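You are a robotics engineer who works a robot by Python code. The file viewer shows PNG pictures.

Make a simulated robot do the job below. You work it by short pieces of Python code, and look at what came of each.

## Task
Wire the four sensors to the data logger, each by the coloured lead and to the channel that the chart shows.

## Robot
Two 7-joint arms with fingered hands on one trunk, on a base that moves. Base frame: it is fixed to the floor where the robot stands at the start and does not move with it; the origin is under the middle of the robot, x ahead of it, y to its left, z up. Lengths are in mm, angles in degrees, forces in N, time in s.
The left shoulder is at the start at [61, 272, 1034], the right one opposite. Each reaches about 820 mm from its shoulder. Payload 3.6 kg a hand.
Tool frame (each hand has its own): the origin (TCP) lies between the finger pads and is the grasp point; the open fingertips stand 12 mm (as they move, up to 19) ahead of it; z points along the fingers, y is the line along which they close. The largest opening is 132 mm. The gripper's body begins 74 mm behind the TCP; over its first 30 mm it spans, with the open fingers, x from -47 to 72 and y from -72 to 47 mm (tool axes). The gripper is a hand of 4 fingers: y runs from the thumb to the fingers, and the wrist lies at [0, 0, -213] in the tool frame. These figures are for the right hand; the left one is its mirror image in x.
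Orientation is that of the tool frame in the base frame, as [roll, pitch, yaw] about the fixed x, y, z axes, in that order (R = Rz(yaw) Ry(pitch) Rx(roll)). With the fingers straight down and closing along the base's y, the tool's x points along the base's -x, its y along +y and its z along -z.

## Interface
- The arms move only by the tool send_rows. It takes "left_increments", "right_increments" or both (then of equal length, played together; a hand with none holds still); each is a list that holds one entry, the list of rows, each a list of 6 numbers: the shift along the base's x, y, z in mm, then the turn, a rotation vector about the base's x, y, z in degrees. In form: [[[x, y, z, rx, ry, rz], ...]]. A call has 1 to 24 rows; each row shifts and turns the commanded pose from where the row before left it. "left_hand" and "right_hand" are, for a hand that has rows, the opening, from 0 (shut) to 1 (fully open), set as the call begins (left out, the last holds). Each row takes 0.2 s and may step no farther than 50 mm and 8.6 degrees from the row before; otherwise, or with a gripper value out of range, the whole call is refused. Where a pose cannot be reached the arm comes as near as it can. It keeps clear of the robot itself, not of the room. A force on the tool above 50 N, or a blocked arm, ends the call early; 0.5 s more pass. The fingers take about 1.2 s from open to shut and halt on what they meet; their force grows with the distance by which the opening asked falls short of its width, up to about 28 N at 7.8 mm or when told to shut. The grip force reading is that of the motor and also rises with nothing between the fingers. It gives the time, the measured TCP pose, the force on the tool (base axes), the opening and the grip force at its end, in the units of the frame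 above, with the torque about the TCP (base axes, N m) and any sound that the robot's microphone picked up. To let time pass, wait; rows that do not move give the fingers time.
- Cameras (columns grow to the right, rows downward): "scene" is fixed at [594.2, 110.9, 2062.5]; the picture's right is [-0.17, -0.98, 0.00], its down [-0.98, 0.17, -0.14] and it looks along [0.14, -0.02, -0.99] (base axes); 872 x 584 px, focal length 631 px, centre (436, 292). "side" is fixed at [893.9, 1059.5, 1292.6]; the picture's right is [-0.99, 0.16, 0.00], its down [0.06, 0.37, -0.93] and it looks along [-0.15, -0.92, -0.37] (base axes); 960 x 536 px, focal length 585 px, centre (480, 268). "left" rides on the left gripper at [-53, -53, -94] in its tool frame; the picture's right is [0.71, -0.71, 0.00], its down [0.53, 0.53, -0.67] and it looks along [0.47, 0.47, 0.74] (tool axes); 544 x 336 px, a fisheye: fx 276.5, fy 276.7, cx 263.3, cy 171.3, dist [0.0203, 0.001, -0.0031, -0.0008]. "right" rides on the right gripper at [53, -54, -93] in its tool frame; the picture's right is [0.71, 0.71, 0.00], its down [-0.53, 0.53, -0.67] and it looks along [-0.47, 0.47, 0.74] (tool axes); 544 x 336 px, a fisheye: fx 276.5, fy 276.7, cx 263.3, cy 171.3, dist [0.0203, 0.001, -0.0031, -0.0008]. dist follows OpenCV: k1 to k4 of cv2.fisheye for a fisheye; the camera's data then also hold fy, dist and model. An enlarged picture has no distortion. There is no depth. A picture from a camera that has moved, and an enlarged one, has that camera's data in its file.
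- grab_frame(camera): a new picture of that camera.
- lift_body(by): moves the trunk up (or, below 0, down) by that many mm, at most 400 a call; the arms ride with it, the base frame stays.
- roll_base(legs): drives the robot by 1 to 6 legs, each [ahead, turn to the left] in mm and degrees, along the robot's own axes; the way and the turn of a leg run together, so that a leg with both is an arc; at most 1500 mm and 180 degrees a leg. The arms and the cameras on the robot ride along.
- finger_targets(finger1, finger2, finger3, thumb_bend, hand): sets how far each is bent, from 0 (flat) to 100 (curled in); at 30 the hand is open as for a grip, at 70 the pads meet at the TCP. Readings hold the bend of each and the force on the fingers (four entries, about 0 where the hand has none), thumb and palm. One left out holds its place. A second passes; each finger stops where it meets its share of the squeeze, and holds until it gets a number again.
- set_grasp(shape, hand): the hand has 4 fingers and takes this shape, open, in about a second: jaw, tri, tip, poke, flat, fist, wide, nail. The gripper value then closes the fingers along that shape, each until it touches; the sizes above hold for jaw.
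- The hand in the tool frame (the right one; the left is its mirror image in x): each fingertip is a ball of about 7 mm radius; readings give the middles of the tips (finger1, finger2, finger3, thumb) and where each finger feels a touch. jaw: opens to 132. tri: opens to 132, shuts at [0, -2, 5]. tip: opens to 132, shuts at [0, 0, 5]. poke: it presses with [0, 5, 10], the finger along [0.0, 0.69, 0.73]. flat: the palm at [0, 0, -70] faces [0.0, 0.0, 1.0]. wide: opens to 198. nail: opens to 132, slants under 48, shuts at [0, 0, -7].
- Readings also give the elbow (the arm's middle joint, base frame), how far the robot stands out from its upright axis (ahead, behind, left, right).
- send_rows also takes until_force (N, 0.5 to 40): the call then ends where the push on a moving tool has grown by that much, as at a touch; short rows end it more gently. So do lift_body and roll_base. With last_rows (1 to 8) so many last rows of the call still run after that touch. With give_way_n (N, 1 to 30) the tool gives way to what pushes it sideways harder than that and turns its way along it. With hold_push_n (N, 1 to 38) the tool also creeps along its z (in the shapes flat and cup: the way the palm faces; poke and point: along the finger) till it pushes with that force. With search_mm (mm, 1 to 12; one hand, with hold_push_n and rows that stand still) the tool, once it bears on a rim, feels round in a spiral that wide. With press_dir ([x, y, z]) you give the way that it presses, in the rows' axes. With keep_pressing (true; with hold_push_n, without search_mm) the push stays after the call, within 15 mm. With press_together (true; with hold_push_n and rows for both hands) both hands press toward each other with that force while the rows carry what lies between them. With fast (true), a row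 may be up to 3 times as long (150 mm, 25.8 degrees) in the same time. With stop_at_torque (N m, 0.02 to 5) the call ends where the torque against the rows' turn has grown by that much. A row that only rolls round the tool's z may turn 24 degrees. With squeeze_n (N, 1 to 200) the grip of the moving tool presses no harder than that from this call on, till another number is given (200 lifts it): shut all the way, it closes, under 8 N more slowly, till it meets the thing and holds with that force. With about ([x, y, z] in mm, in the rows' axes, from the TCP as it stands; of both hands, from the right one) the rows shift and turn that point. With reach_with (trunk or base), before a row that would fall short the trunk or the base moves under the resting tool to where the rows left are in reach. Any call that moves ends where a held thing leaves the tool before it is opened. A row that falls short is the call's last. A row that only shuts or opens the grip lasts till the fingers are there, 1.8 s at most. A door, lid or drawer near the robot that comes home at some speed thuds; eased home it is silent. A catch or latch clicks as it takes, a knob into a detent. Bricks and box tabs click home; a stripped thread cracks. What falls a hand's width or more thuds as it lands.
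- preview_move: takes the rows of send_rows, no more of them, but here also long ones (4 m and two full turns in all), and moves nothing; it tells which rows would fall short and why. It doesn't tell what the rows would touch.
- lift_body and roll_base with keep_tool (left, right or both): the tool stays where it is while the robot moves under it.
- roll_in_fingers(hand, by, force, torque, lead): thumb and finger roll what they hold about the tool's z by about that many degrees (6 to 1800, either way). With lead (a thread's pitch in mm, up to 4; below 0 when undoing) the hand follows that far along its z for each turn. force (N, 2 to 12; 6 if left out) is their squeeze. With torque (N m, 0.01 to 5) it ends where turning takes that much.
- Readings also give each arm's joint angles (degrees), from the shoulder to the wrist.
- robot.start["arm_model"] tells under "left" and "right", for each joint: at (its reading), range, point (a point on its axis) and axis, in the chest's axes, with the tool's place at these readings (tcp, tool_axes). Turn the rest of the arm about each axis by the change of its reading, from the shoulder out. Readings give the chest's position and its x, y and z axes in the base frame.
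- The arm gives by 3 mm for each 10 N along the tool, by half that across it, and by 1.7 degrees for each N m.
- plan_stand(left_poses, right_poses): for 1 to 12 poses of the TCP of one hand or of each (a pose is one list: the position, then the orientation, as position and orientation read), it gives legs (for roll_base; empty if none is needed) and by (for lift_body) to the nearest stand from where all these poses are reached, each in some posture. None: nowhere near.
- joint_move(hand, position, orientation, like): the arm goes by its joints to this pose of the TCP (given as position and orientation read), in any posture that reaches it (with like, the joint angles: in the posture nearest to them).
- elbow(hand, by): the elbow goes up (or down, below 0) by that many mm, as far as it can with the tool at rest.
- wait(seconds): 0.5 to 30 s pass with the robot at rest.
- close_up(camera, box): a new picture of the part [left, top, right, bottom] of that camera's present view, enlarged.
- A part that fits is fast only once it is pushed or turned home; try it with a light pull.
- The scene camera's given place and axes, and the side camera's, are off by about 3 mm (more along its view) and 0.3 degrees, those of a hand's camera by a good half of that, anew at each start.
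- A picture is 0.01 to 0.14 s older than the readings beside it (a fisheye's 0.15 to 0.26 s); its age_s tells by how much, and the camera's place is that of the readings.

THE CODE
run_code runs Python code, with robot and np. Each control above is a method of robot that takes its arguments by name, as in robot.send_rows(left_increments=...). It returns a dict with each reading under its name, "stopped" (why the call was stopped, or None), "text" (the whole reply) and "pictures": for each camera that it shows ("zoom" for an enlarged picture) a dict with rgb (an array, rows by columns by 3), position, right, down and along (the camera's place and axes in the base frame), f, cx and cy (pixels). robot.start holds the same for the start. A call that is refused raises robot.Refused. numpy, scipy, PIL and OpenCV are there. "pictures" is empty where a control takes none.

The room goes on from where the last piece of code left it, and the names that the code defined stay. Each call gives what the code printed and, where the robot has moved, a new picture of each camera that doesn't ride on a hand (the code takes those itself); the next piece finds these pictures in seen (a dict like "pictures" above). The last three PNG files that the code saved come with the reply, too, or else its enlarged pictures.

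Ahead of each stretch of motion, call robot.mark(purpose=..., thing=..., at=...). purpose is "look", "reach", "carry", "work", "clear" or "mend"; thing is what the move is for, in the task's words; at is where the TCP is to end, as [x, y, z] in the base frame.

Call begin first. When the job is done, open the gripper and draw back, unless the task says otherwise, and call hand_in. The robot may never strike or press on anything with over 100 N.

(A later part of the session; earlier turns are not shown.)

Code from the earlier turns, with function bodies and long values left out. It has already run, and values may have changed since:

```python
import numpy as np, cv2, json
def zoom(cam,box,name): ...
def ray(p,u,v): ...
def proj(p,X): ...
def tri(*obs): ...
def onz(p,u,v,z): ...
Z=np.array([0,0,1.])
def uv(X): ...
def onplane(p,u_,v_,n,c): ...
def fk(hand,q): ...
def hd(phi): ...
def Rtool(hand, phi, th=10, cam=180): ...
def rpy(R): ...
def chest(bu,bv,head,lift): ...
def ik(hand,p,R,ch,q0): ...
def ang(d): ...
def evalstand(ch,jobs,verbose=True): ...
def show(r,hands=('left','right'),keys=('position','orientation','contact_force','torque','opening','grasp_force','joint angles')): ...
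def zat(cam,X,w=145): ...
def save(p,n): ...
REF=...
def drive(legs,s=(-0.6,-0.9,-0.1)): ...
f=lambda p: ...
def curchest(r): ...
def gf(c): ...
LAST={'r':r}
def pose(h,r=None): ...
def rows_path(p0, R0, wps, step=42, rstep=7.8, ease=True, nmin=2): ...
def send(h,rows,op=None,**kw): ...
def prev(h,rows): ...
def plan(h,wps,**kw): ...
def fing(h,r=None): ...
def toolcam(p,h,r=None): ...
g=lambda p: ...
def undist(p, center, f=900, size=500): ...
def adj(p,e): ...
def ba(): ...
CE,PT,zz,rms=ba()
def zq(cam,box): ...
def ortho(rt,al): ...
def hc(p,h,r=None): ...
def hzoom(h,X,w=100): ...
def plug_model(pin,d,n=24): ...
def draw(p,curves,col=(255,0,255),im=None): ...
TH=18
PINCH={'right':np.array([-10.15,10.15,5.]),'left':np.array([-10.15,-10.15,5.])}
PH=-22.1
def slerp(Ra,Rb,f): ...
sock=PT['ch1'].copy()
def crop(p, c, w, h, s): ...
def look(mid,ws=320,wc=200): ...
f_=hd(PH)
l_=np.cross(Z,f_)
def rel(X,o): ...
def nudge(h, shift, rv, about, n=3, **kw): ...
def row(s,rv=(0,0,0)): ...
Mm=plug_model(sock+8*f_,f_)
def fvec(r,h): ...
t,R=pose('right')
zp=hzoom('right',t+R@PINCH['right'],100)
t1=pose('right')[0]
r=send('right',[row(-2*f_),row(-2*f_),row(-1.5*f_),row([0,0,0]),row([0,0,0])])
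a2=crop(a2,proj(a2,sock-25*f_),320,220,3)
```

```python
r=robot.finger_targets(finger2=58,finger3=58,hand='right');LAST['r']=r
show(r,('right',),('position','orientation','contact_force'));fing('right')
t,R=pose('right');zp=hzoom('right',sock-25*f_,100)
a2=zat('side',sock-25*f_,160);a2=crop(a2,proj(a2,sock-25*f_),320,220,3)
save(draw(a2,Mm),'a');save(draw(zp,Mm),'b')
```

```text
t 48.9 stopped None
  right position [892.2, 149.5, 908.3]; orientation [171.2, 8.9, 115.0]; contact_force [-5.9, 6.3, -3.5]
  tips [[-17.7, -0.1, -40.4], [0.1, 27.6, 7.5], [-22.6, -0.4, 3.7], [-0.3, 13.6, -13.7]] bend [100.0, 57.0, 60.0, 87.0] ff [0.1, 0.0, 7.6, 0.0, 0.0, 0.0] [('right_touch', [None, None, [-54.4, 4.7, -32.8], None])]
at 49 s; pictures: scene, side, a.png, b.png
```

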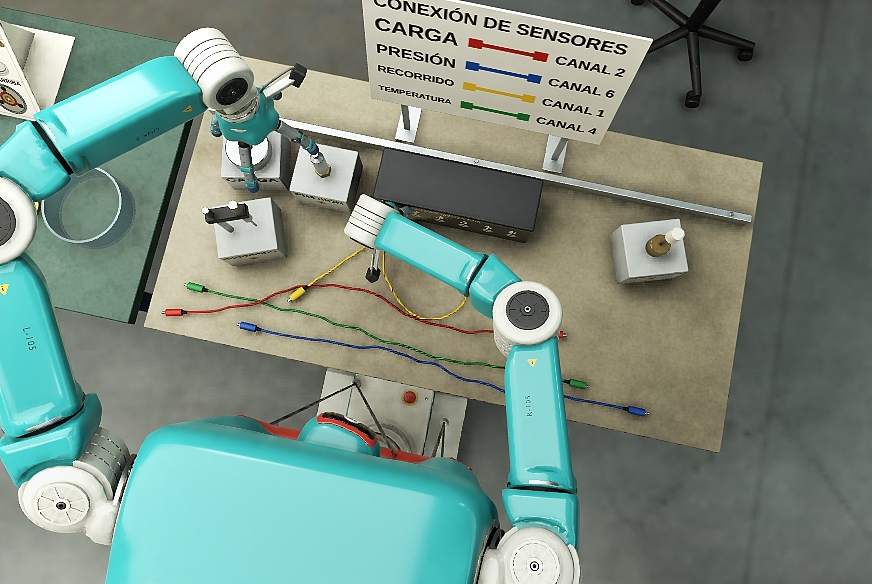

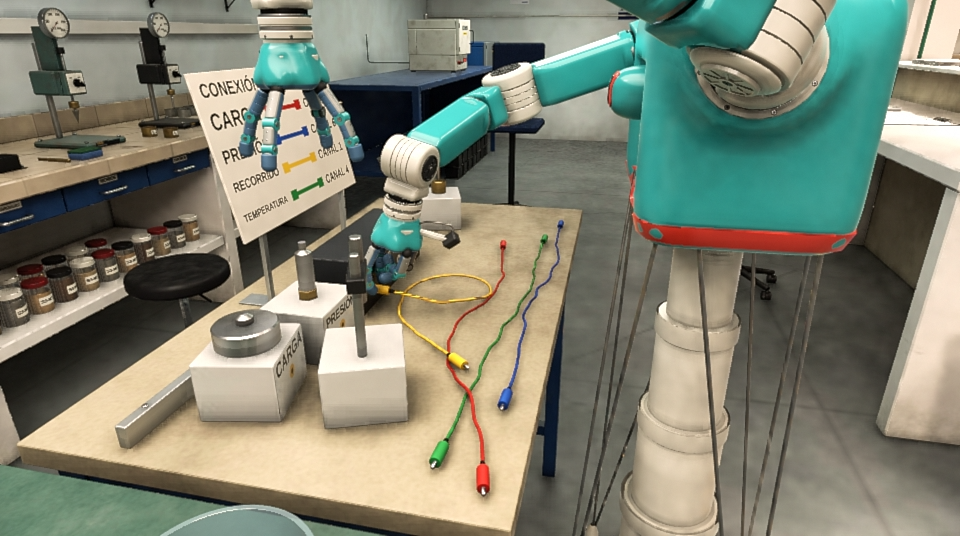

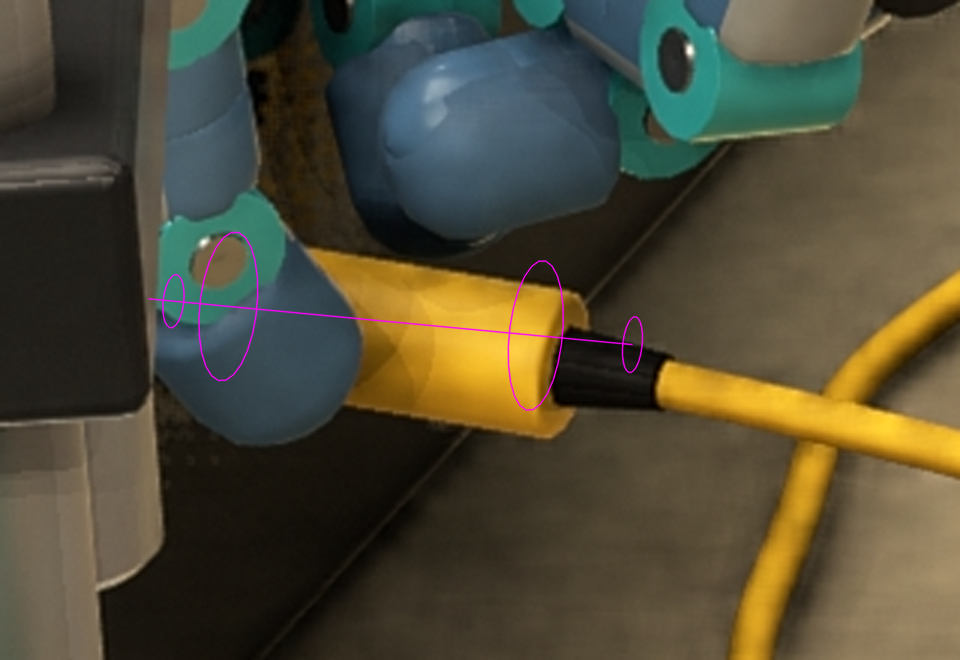

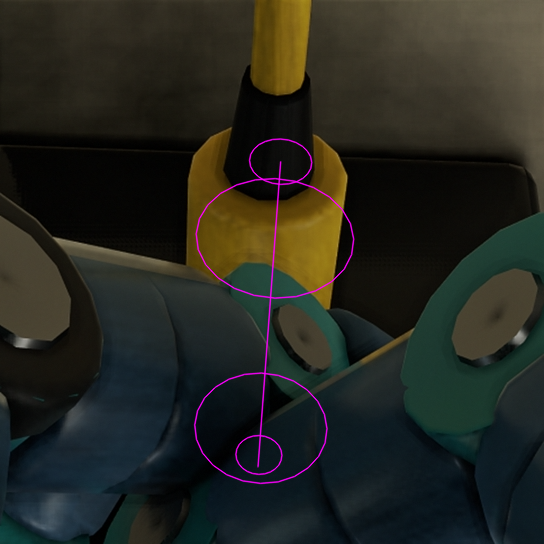

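```python
robot.mark(purpose='work',thing='yellow lead into channel 1',at=(sock-51*f_).round(0).tolist())
VP=np.array([-5.9,5.9,8.5])
Rv=Rtool('right',PH,18);tg=sock-41*f_-2.3*Z-Rv@VP
cmd=np.array([896.4,146.1,910.4])-1.0*f_   # commanded pose before the knuckle touched
rows=rows_path(cmd,pose('right')[1],[(tg,Rv)],step=8,rstep=2.5)
r=send('right',rows)
show(r,('right',),('position','orientation','contact_force'));fing('right');t,R=pose('right');print(rel(t+R@VP,sock))
zp=hzoom('right',sock-25*f_,130)
a2=zat('side',sock-25*f_,160);a2=crop(a2,proj(a2,sock-25*f_),320,220,3)
save(draw(a2,Mm),'a');save(draw(zp,Mm),'b')
```

```text
t 50.0 stopped None
  right position [876.6, 155.7, 903.3]; orientation [167.1, 12.7, 111.5]; contact_force [-0.2, -0.4, -0.2]
  tips [[-17.7, -0.1, -40.4], [0.7, 27.1, 5.4], [-28.0, -0.4, 5.9], [-0.3, 13.6, -13.7]] bend [100.0, 57.0, 57.0, 88.0] ff [0.0, 0.0, 0.0, 0.0, 0.0, 0.0] []
[-40.47  -0.32  -0.03]
at 50 s; pictures: scene, side, a.png, b.png
```

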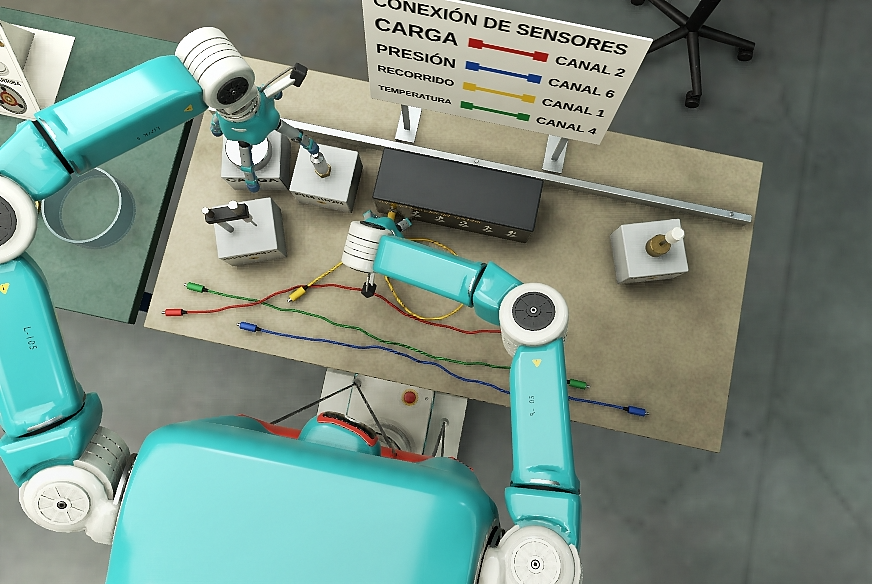

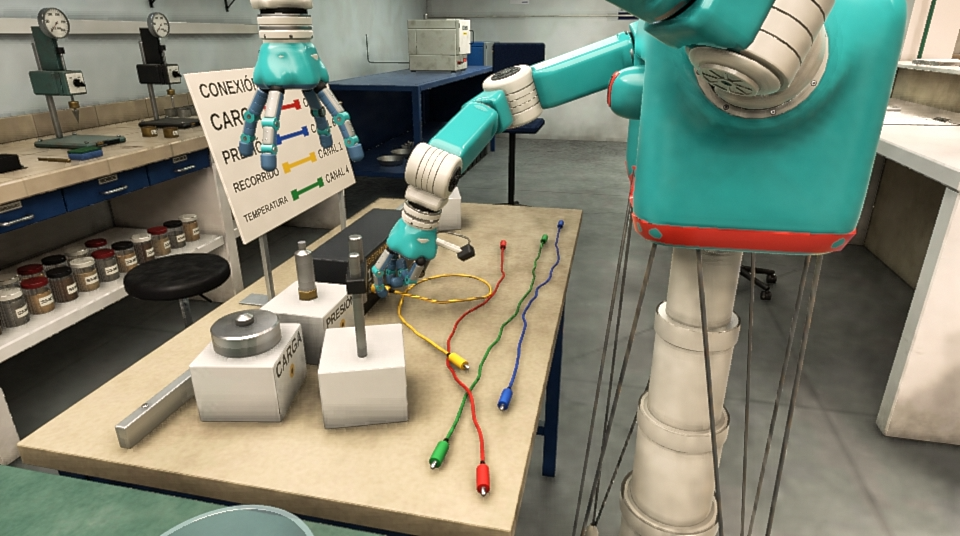

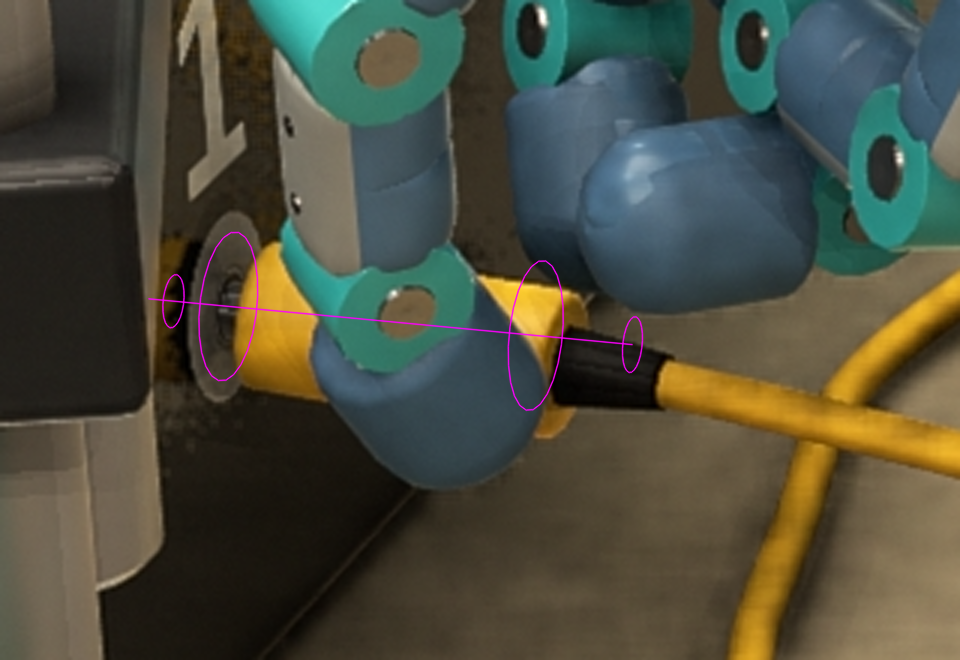

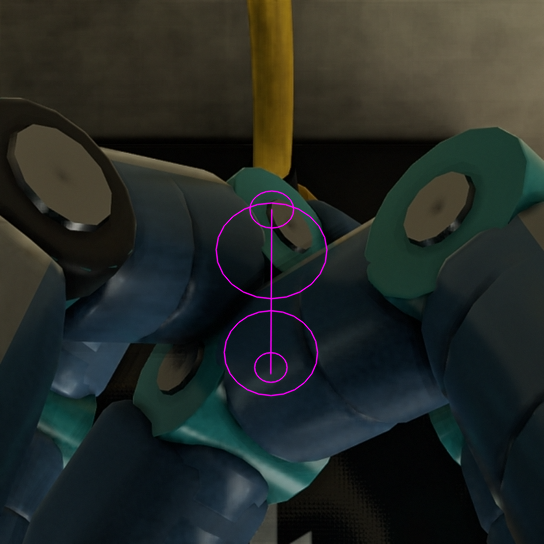

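```python
r=send('right',[row(-1.5*f_-2.8*Z)])
r=robot.finger_targets(finger2=70,finger3=70,hand='right');LAST['r']=r
show(r,('right',),('position','orientation','contact_force'));fing('right');t,R=pose('right')
if 'right_touch' in r: print([rel(t+R@np.array(x),sock) for x in r['right_touch'] if x])
zp=hzoom('right',sock-25*f_,130)
a2=zat('side',sock-25*f_,160);a2=crop(a2,proj(a2,sock-25*f_),320,220,3)
save(draw(a2,Mm),'a');save(draw(zp,Mm),'b')
```

```text
t 52.0 stopped None
  right position [876.1, 155.1, 899.0]; orientation [167.1, 12.6, 111.5]; contact_force [1.8, 0.3, 0.1]
  tips [[-17.8, 0.0, -40.3], [0.6, 12.4, 7.0], [-10.0, -0.4, 5.8], [0.7, 13.6, -13.7]] bend [100.0, 66.0, 68.0, 90.0] ff [0.1, 3.1, 2.9, 0.1, 0.1, 0.0] [('right_touch', [None, [-3.9, 9.1, 6.3], [-6.8, 3.8, 6.3], None])]
[array([-40.59,   2.62,  -1.98]), array([-42.2 ,  -3.18,  -2.51])]
at 52 s; pictures: scene, side, a.png, b.png
```

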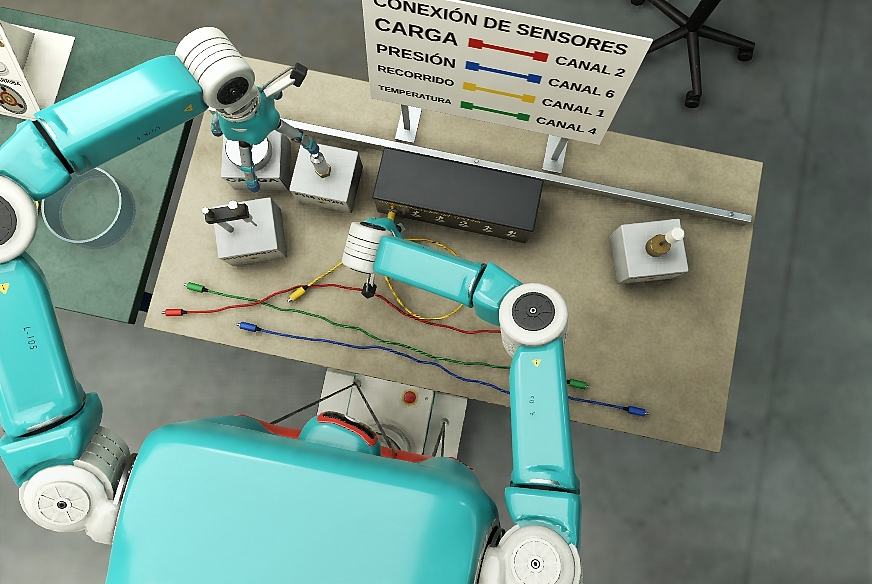

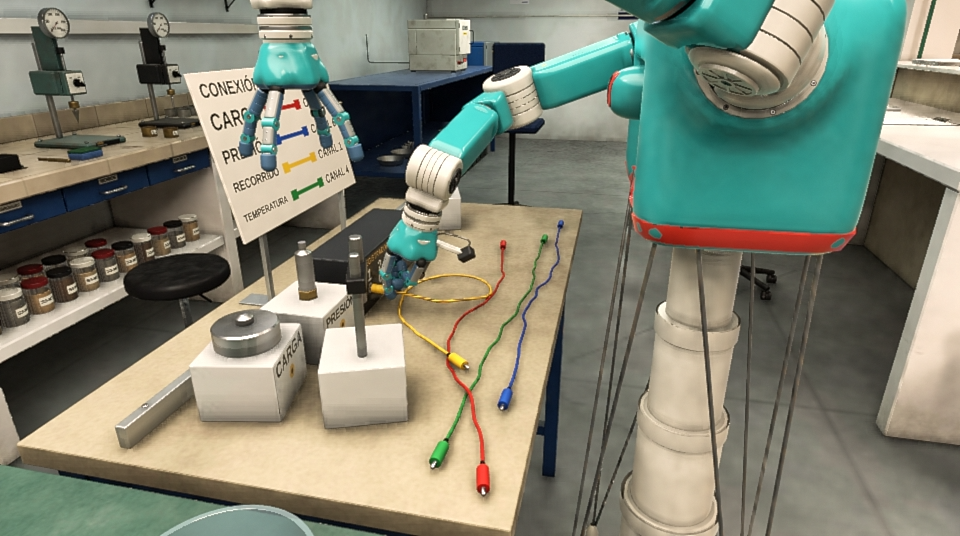

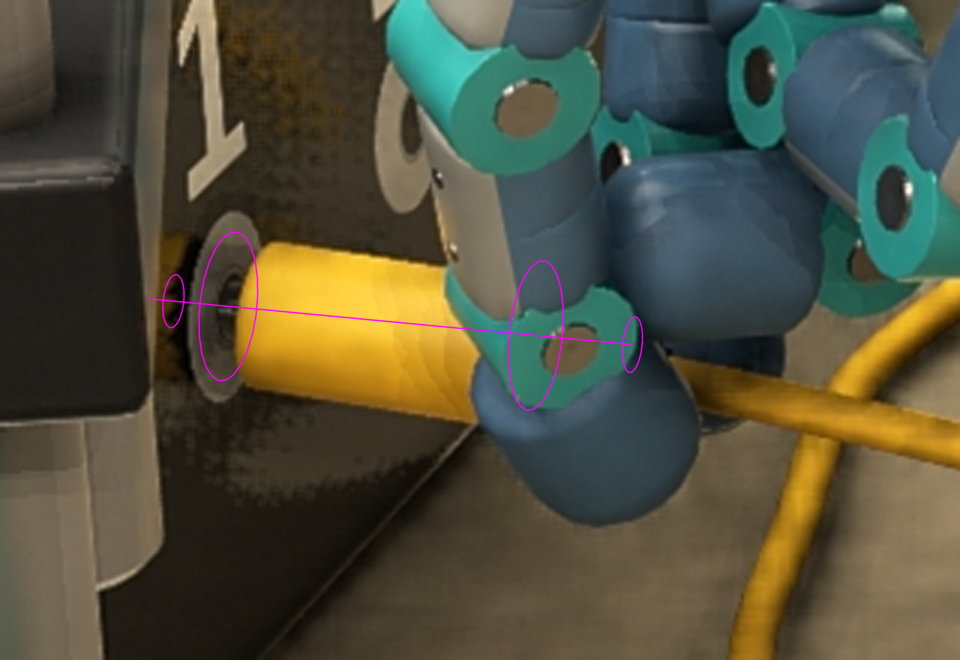

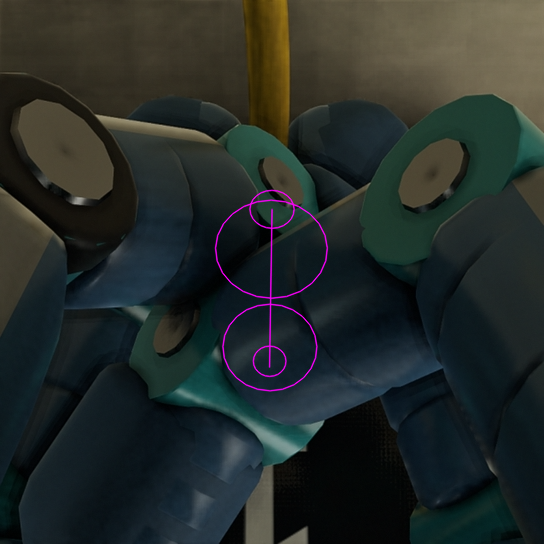

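```python
t1=pose('right')[0]
r=send('right',[row(1.5*f_+1.2*Z),row(1.5*f_+0.9*Z)]+[row(2*f_)]*10,until_force=24)
show(r,('right',),('position','orientation','contact_force'));fing('right');t,R=pose('right');print(fvec(r,'right'),rel(t,t1))
if 'right_touch' in r: print([rel(t+R@np.array(x),sock) for x in r['right_touch'] if x])
zp=hzoom('right',sock-25*f_,130)
a2=zat('side',sock-25*f_,160);a2=crop(a2,proj(a2,sock-25*f_),320,220,3)
save(draw(a2,Mm),'a');save(draw(zp,Mm),'b')
```

```text
t 54.8 stopped None
  right position [890.6, 151.5, 900.5]; orientation [167.3, 12.2, 111.7]; contact_force [-10.5, 5.6, -0.7]
  tips [[-17.2, -0.1, -39.9], [0.1, 10.5, 5.5], [-6.1, -0.6, 5.1], [-0.1, 13.9, -14.4]] bend [100.0, 68.0, 70.0, 88.0] ff [0.1, 8.1, 6.5, 0.0, 0.0, 0.0] [('right_touch', [None, [-3.7, 12.8, 3.5], [-12.5, 4.6, 2.8], None])]
[-11.84   1.24  -0.7 ] [14.79  2.12  1.5 ]
[array([-24.32,   7.53,   2.87]), array([-24.09,  -4.49,   3.64])]
at 55 s; pictures: scene, side, a.png, b.png
```

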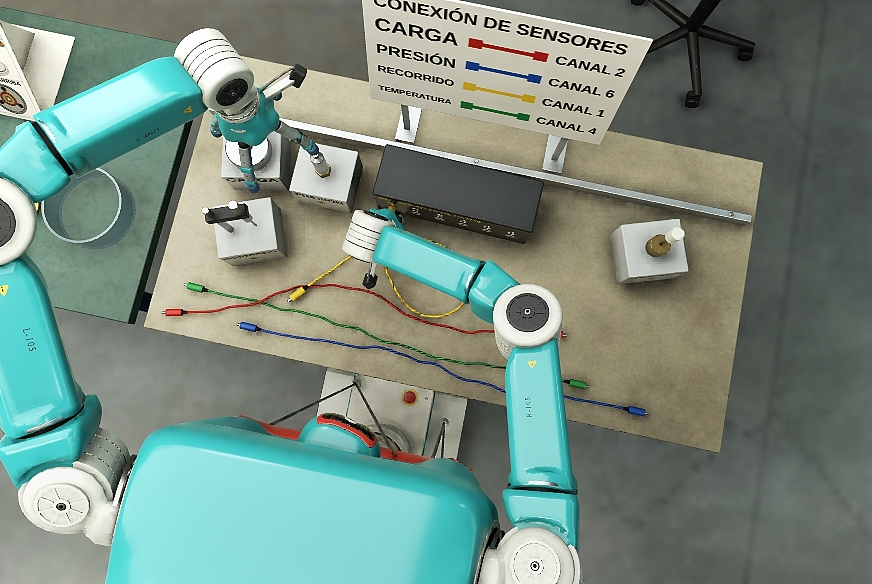

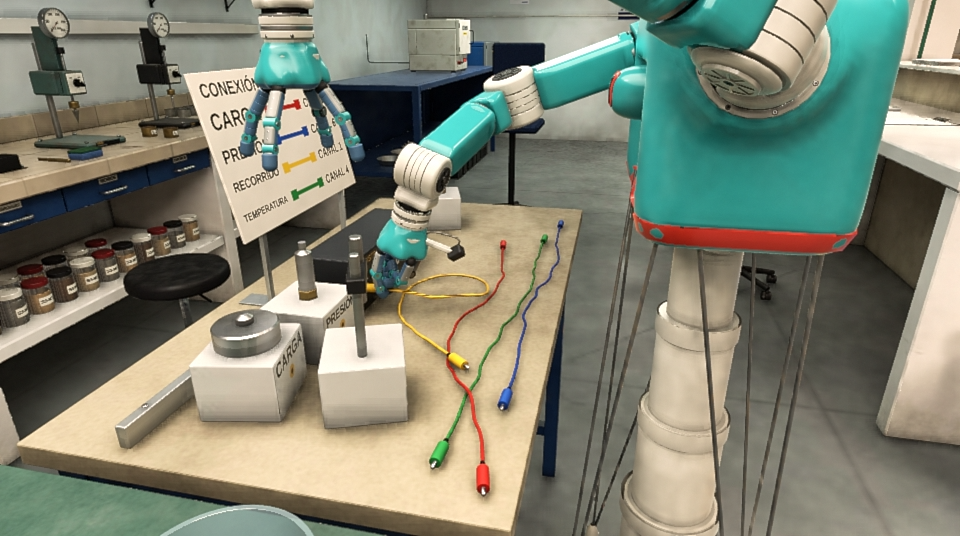

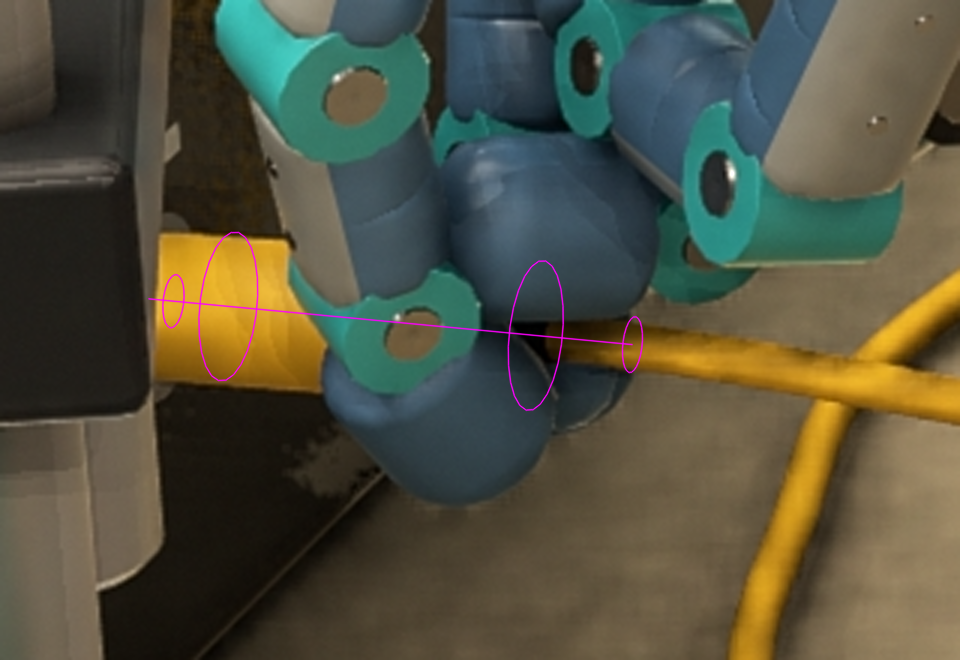

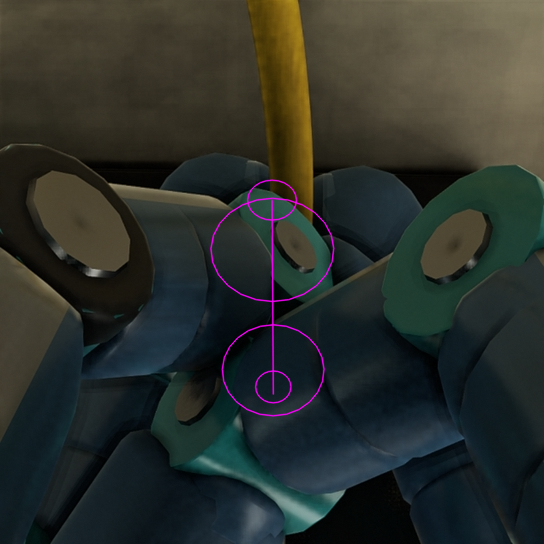

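```python
n=zat('scene',[915,100,900]);save(np.dstack([g(REF['logL']),g(n),g(n)]),'a');save(n,'b')
n2=zat('side',[885,30,891],160);save(n2,'c')
```

```text
at 55 s; pictures: a.png, b.png, c.png
```

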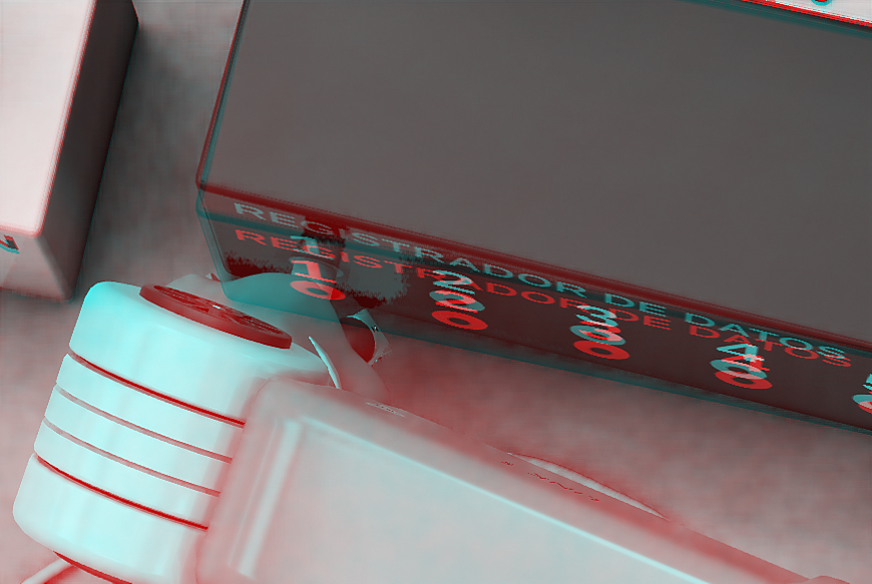

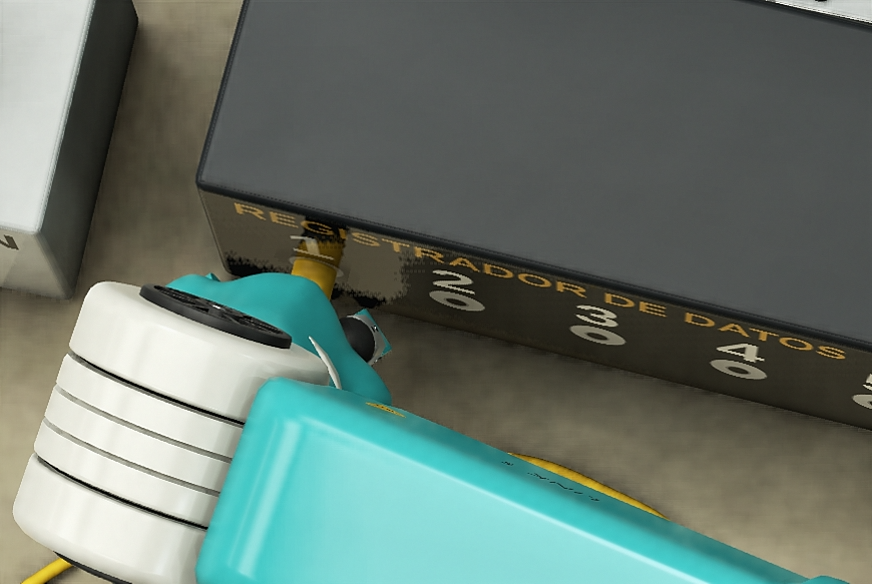

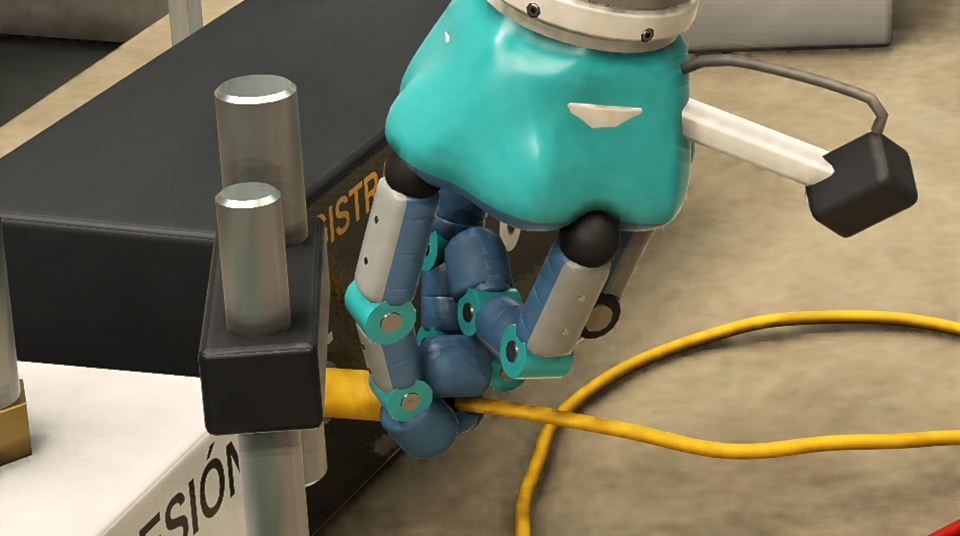

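```python
c2,c3,c4=[onz(n,*q,897.8) for q in [(457,302),(598,336),(739,370)]]
c1=c2+(c2-c4)/2;print(rel(c1,sock),rel(c2,PT['ch2']),rel(c4,PT['ch4']),'heading',ang(c2-c4)-90)
for lat_ in (1,2.5): print('relief end',rel(onplane(a2,547,335,l_,sock@l_+lat_),c1))
m=crop(n,(330,260),160,120,5);save(draw(m,plug_model(c1+8*hd(ang(c2-c4)-90),hd(ang(c2-c4)-90))),'a');save(m,'b')
```

```text
[ 5.77  1.32 -0.02] [ 4.41  1.46 -0.05] [ 1.61  1.71 -0.01] heading -23.854682986501743
relief end [-37.72  -0.26   0.6 ]
relief end [-38.42   1.18   1.3 ]
at 55 s; pictures: a.png, b.png
```

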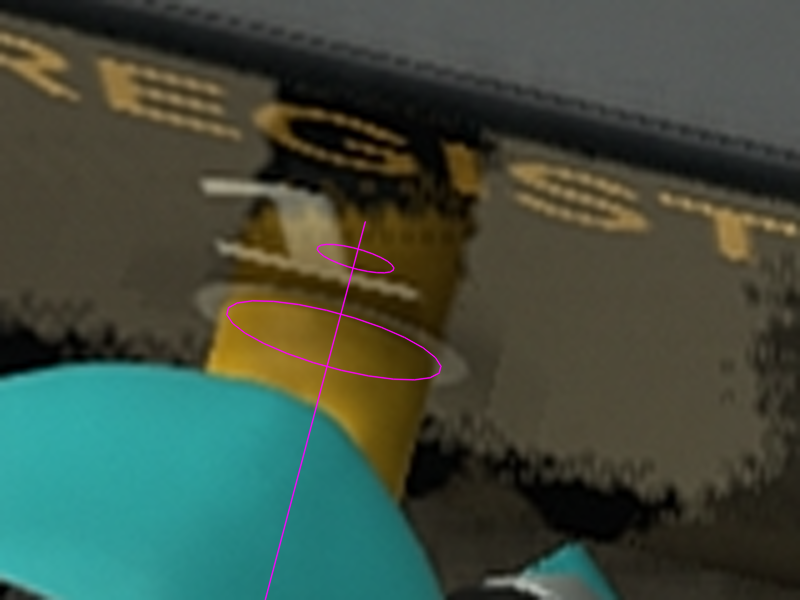

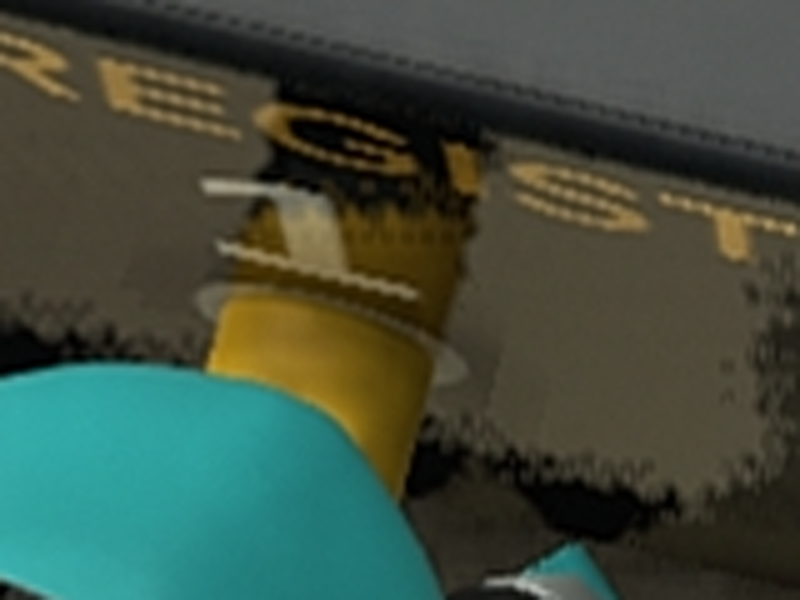

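```python
t1=pose('right')[0]
r=send('right',[row(-4*f_),row(-4*f_),row(-3*f_),row(-2*f_),row([0,0,0]),row([0,0,0])])
show(r,('right',),('position','orientation','contact_force'));fing('right');t,R=pose('right');print(fvec(r,'right'),rel(t,t1))
a2=zat('side',sock-25*f_,160);a2=crop(a2,proj(a2,sock-25*f_),320,220,3)
Mm=plug_model(c1+8*hd(-23.85),hd(-23.85));save(draw(a2,Mm),'a')
n=zat('scene',c1);save(crop(n,proj(n,c1-10*f_),160,120,5),'b')
```

```text
t 55.9 stopped stopped in row 4 (right hand): the held thing left the tool; the commanded pose is now the measured one
  right position [888.2, 151.2, 900.0]; orientation [167.1, 12.6, 111.5]; contact_force [-0.6, -0.6, -0.8]
  tips [[-17.2, -0.1, -39.9], [-0.1, 11.4, 6.6], [-8.5, 0.1, 5.4], [-0.1, 13.9, -14.4]] bend [100.0, 67.0, 69.0, 89.0] ff [0.0, 1.6, 0.2, 0.0, 0.1, 0.0] [('right_touch', [None, [-3.7, 10.3, 4.2], None, None])]
[-0.33 -0.78 -0.8 ] [-2.11 -1.18 -0.5 ]
at 56 s; pictures: scene, side, a.png, b.png
```

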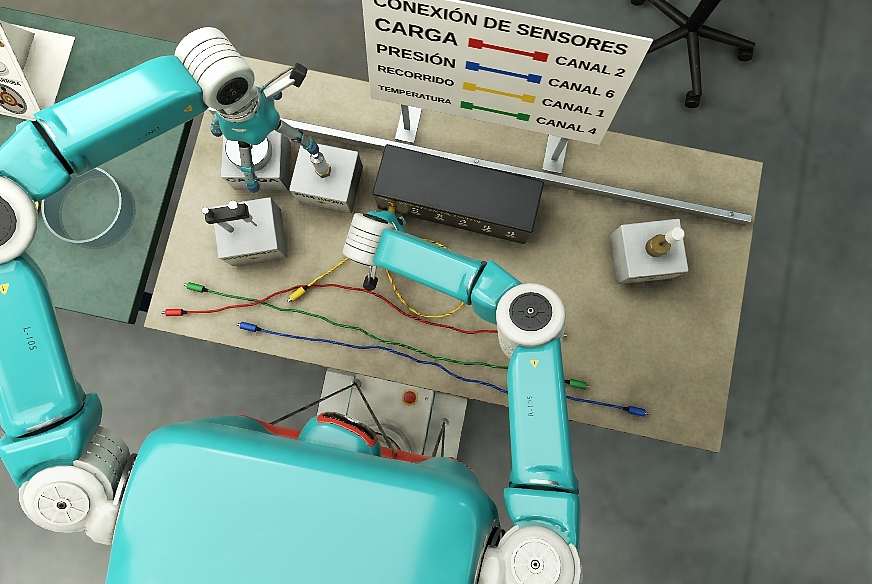

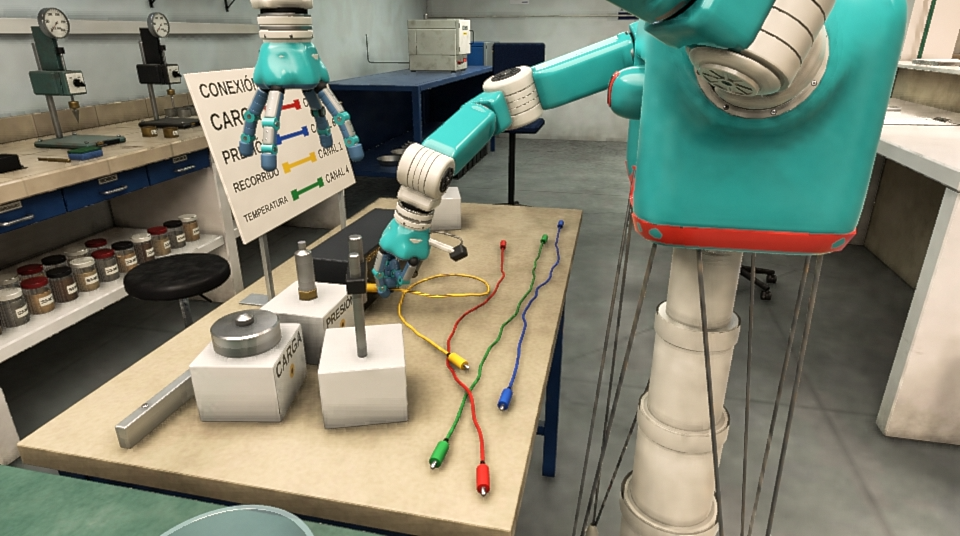

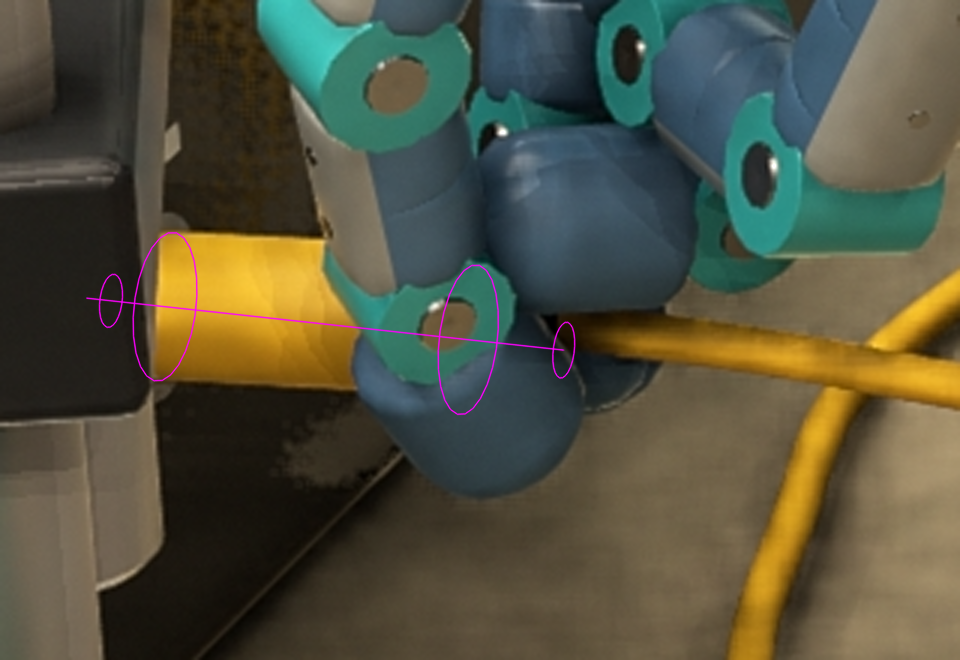

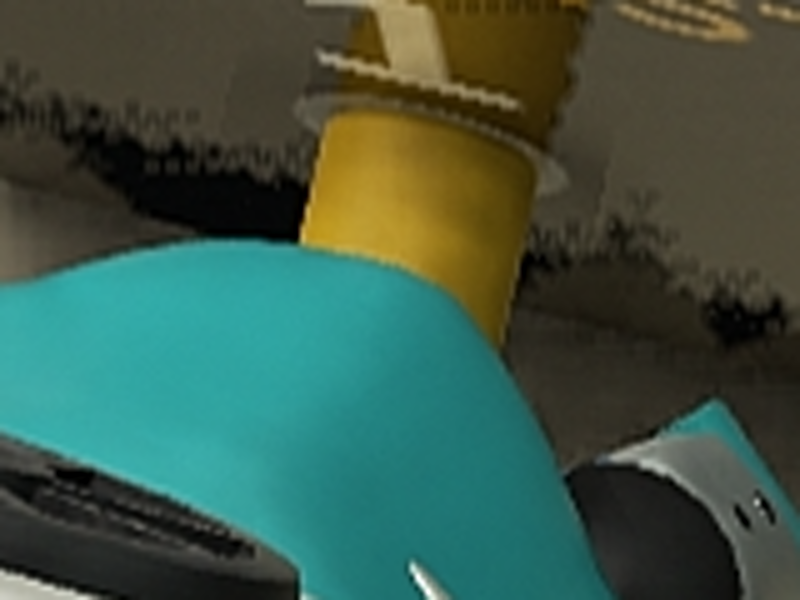

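```python
r=robot.finger_targets(finger2=74,finger3=74,hand='right');LAST['r']=r
fing('right');print(fvec(r,'right'))
t1=pose('right')[0]
r=send('right',[row(-2*f_),row(-2*f_),row([0,0,0]),row([0,0,0])])
show(r,('right',),('position','contact_force'));fing('right');t,R=pose('right');print(fvec(r,'right'),rel(t,t1))
a2=zat('side',sock-25*f_,160);a2=crop(a2,proj(a2,sock-25*f_),320,220,3);save(draw(a2,Mm),'a')
n=zat('scene',c1);save(crop(n,proj(n,c1-10*f_),160,120,5),'b')
```

```text
tips [[-18.5, 0.2, -40.9], [-0.1, 9.9, 6.1], [-2.8, -0.1, 2.1], [-0.2, 13.9, -16.1]] bend [100.0, 68.0, 72.0, 87.0] ff [0.0, 6.9, 3.2, 0.0, 0.0, 0.1] [('right_touch', [None, [-3.5, 12.8, 2.9], [-3.8, 4.0, 0.7], None])]
[ 0.05  0.94 -0.04]
t 58.4 stopped stopped in row 4 (right hand): the held thing left the tool; the commanded pose is now the measured one
  right position [886.9, 150.7, 900.1]; contact_force [1.3, 0.1, -0.9]
  tips [[-18.5, 0.2, -40.9], [-0.1, 9.9, 6.1], [-2.8, -0.1, 2.1], [-0.2, 13.9, -16.1]] bend [100.0, 67.0, 73.0, 87.0] ff [0.1, 1.7, 0.1, 0.0, 0.1, 0.0] [('right_touch', [None, [-4.3, 10.9, 0.9], None, None])]
[ 4.07  0.74 -0.39] [-0.95  0.48 -1.  ]
at 58 s; pictures: scene, side, a.png, b.png
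```

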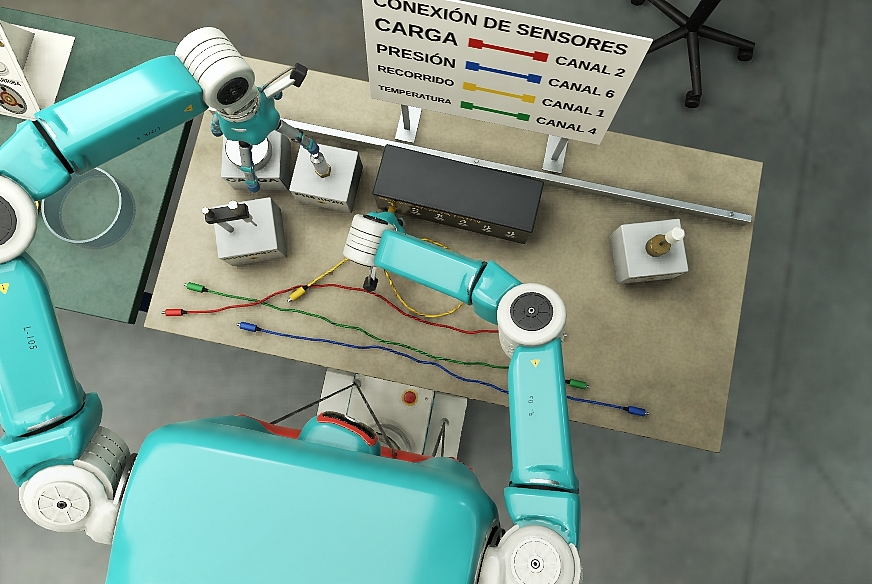

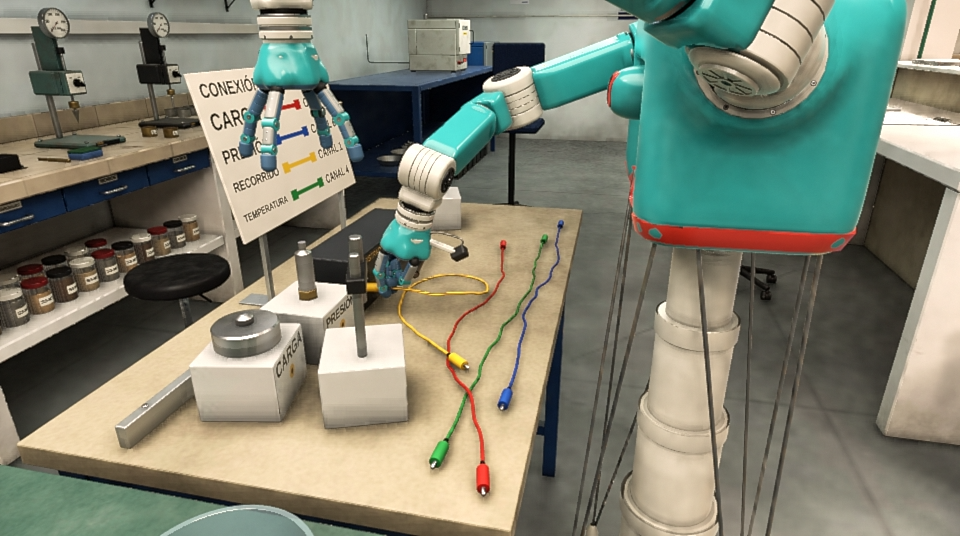

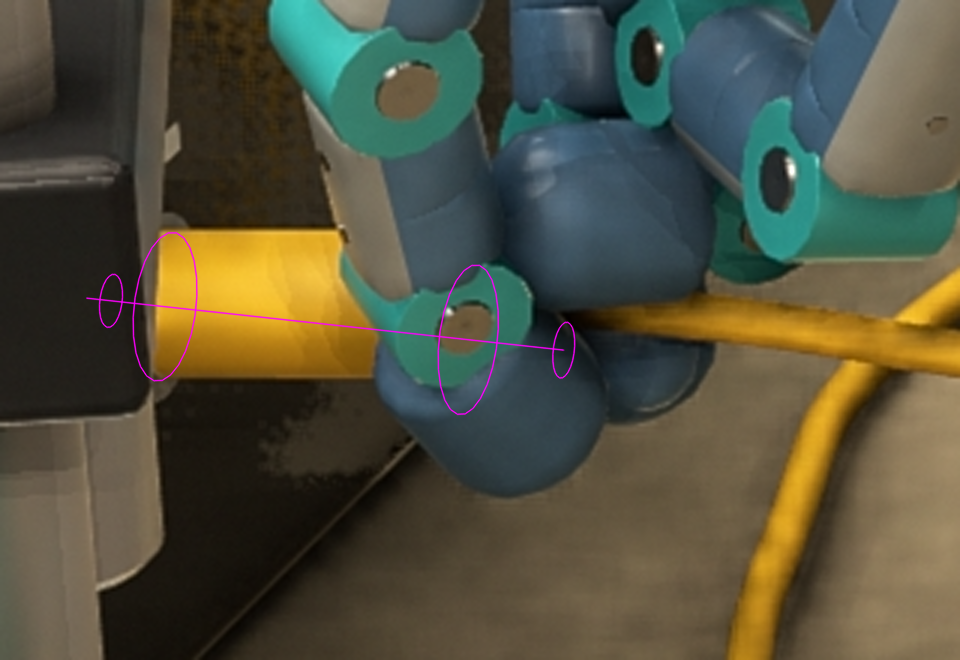

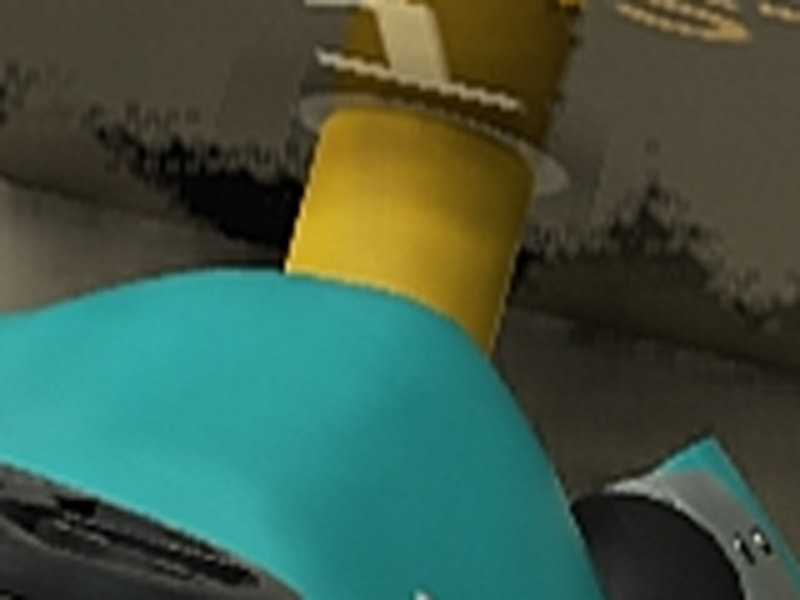

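```python
robot.mark(purpose='clear',thing='yellow lead in channel 1',at=[850,150,960])
r=robot.finger_targets(finger2=59,finger3=59,hand='right');LAST['r']=r
show(r,('right',),('position','contact_force'));fing('right')
t,R=pose('right')
phi=-103.4;pin=np.array([648.4,-102.4,865.7])+49*hd(phi)
Rg=Rtool('right',phi,TH);hov=pin-29*hd(phi)-Rg@np.array([-7.9,7.9,10.4])+Z*45
rows=plan('right',[(t-12*f_+Z*30,R),([790,60,975],slerp(R,Rg,0.35)),(hov+Z*25+np.array([15,25,0]),slerp(R,Rg,0.92)),(hov,Rg)],step=40)
pv=prev('right',rows);print(len(rows),pv)
if pv.startswith('every'):
    robot.mark(purpose='reach',thing='red lead, right plug',at=(hov-Z*43).round(0).tolist())
    r=send('right',rows);show(r,('right',));fing('right')
    save(zq('scene',[150,200,510,400]),'a')
    n=zat('scene',c1);save(crop(n,proj(n,c1-20*f_),240,180,3),'b')
    a2=zat('side',sock-25*f_,160);a2=crop(a2,proj(a2,sock-25*f_),320,220,3);save(draw(a2,Mm),'c')
```

```text
t 59.7 stopped None
  right position [885.8, 150.9, 900.9]; contact_force [-0.3, -0.1, 0.1]
  tips [[-18.5, 0.2, -40.9], [-0.1, 26.3, 5.6], [-25.0, -0.4, 4.7], [-0.3, 14.5, -16.5]] bend [100.0, 58.0, 59.0, 88.0] ff [0.0, 0.1, 0.0, 0.1, 0.0, 0.0] []
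13 every row is in reach
right fingertips at the last pose, as now bent (base frame): [[635.0, -105.0, 960.0], [660.0, -132.0, 917.0], [625.0, -122.0, 918.0], [656.0, -116.0, 935.0]]
t 63.5 stopped None
  right position [648.3, -108.1, 916.7]; orientation [167.2, 12.7, 30.3]; contact_force [-0.4, -0.4, 0.2]; torque [-0.03, -0.01, 0.0]; opening 20.2; grasp_force 0.0; joint angles [53.3, 57.2, -75.3, 118.4, 58.5, -93.8, 111.2]
  tips [[-18.5, 0.2, -40.9], [0.1, 25.5, 5.3], [-25.0, -0.4, 4.7], [0.5, 14.7, -13.9]] bend [100.0, 58.0, 59.0, 91.0] ff [0.0, 0.0, 0.0, 0.0, 0.0, 0.1] []
at 63 s; pictures: scene, side, a.png, b.png, c.png
```

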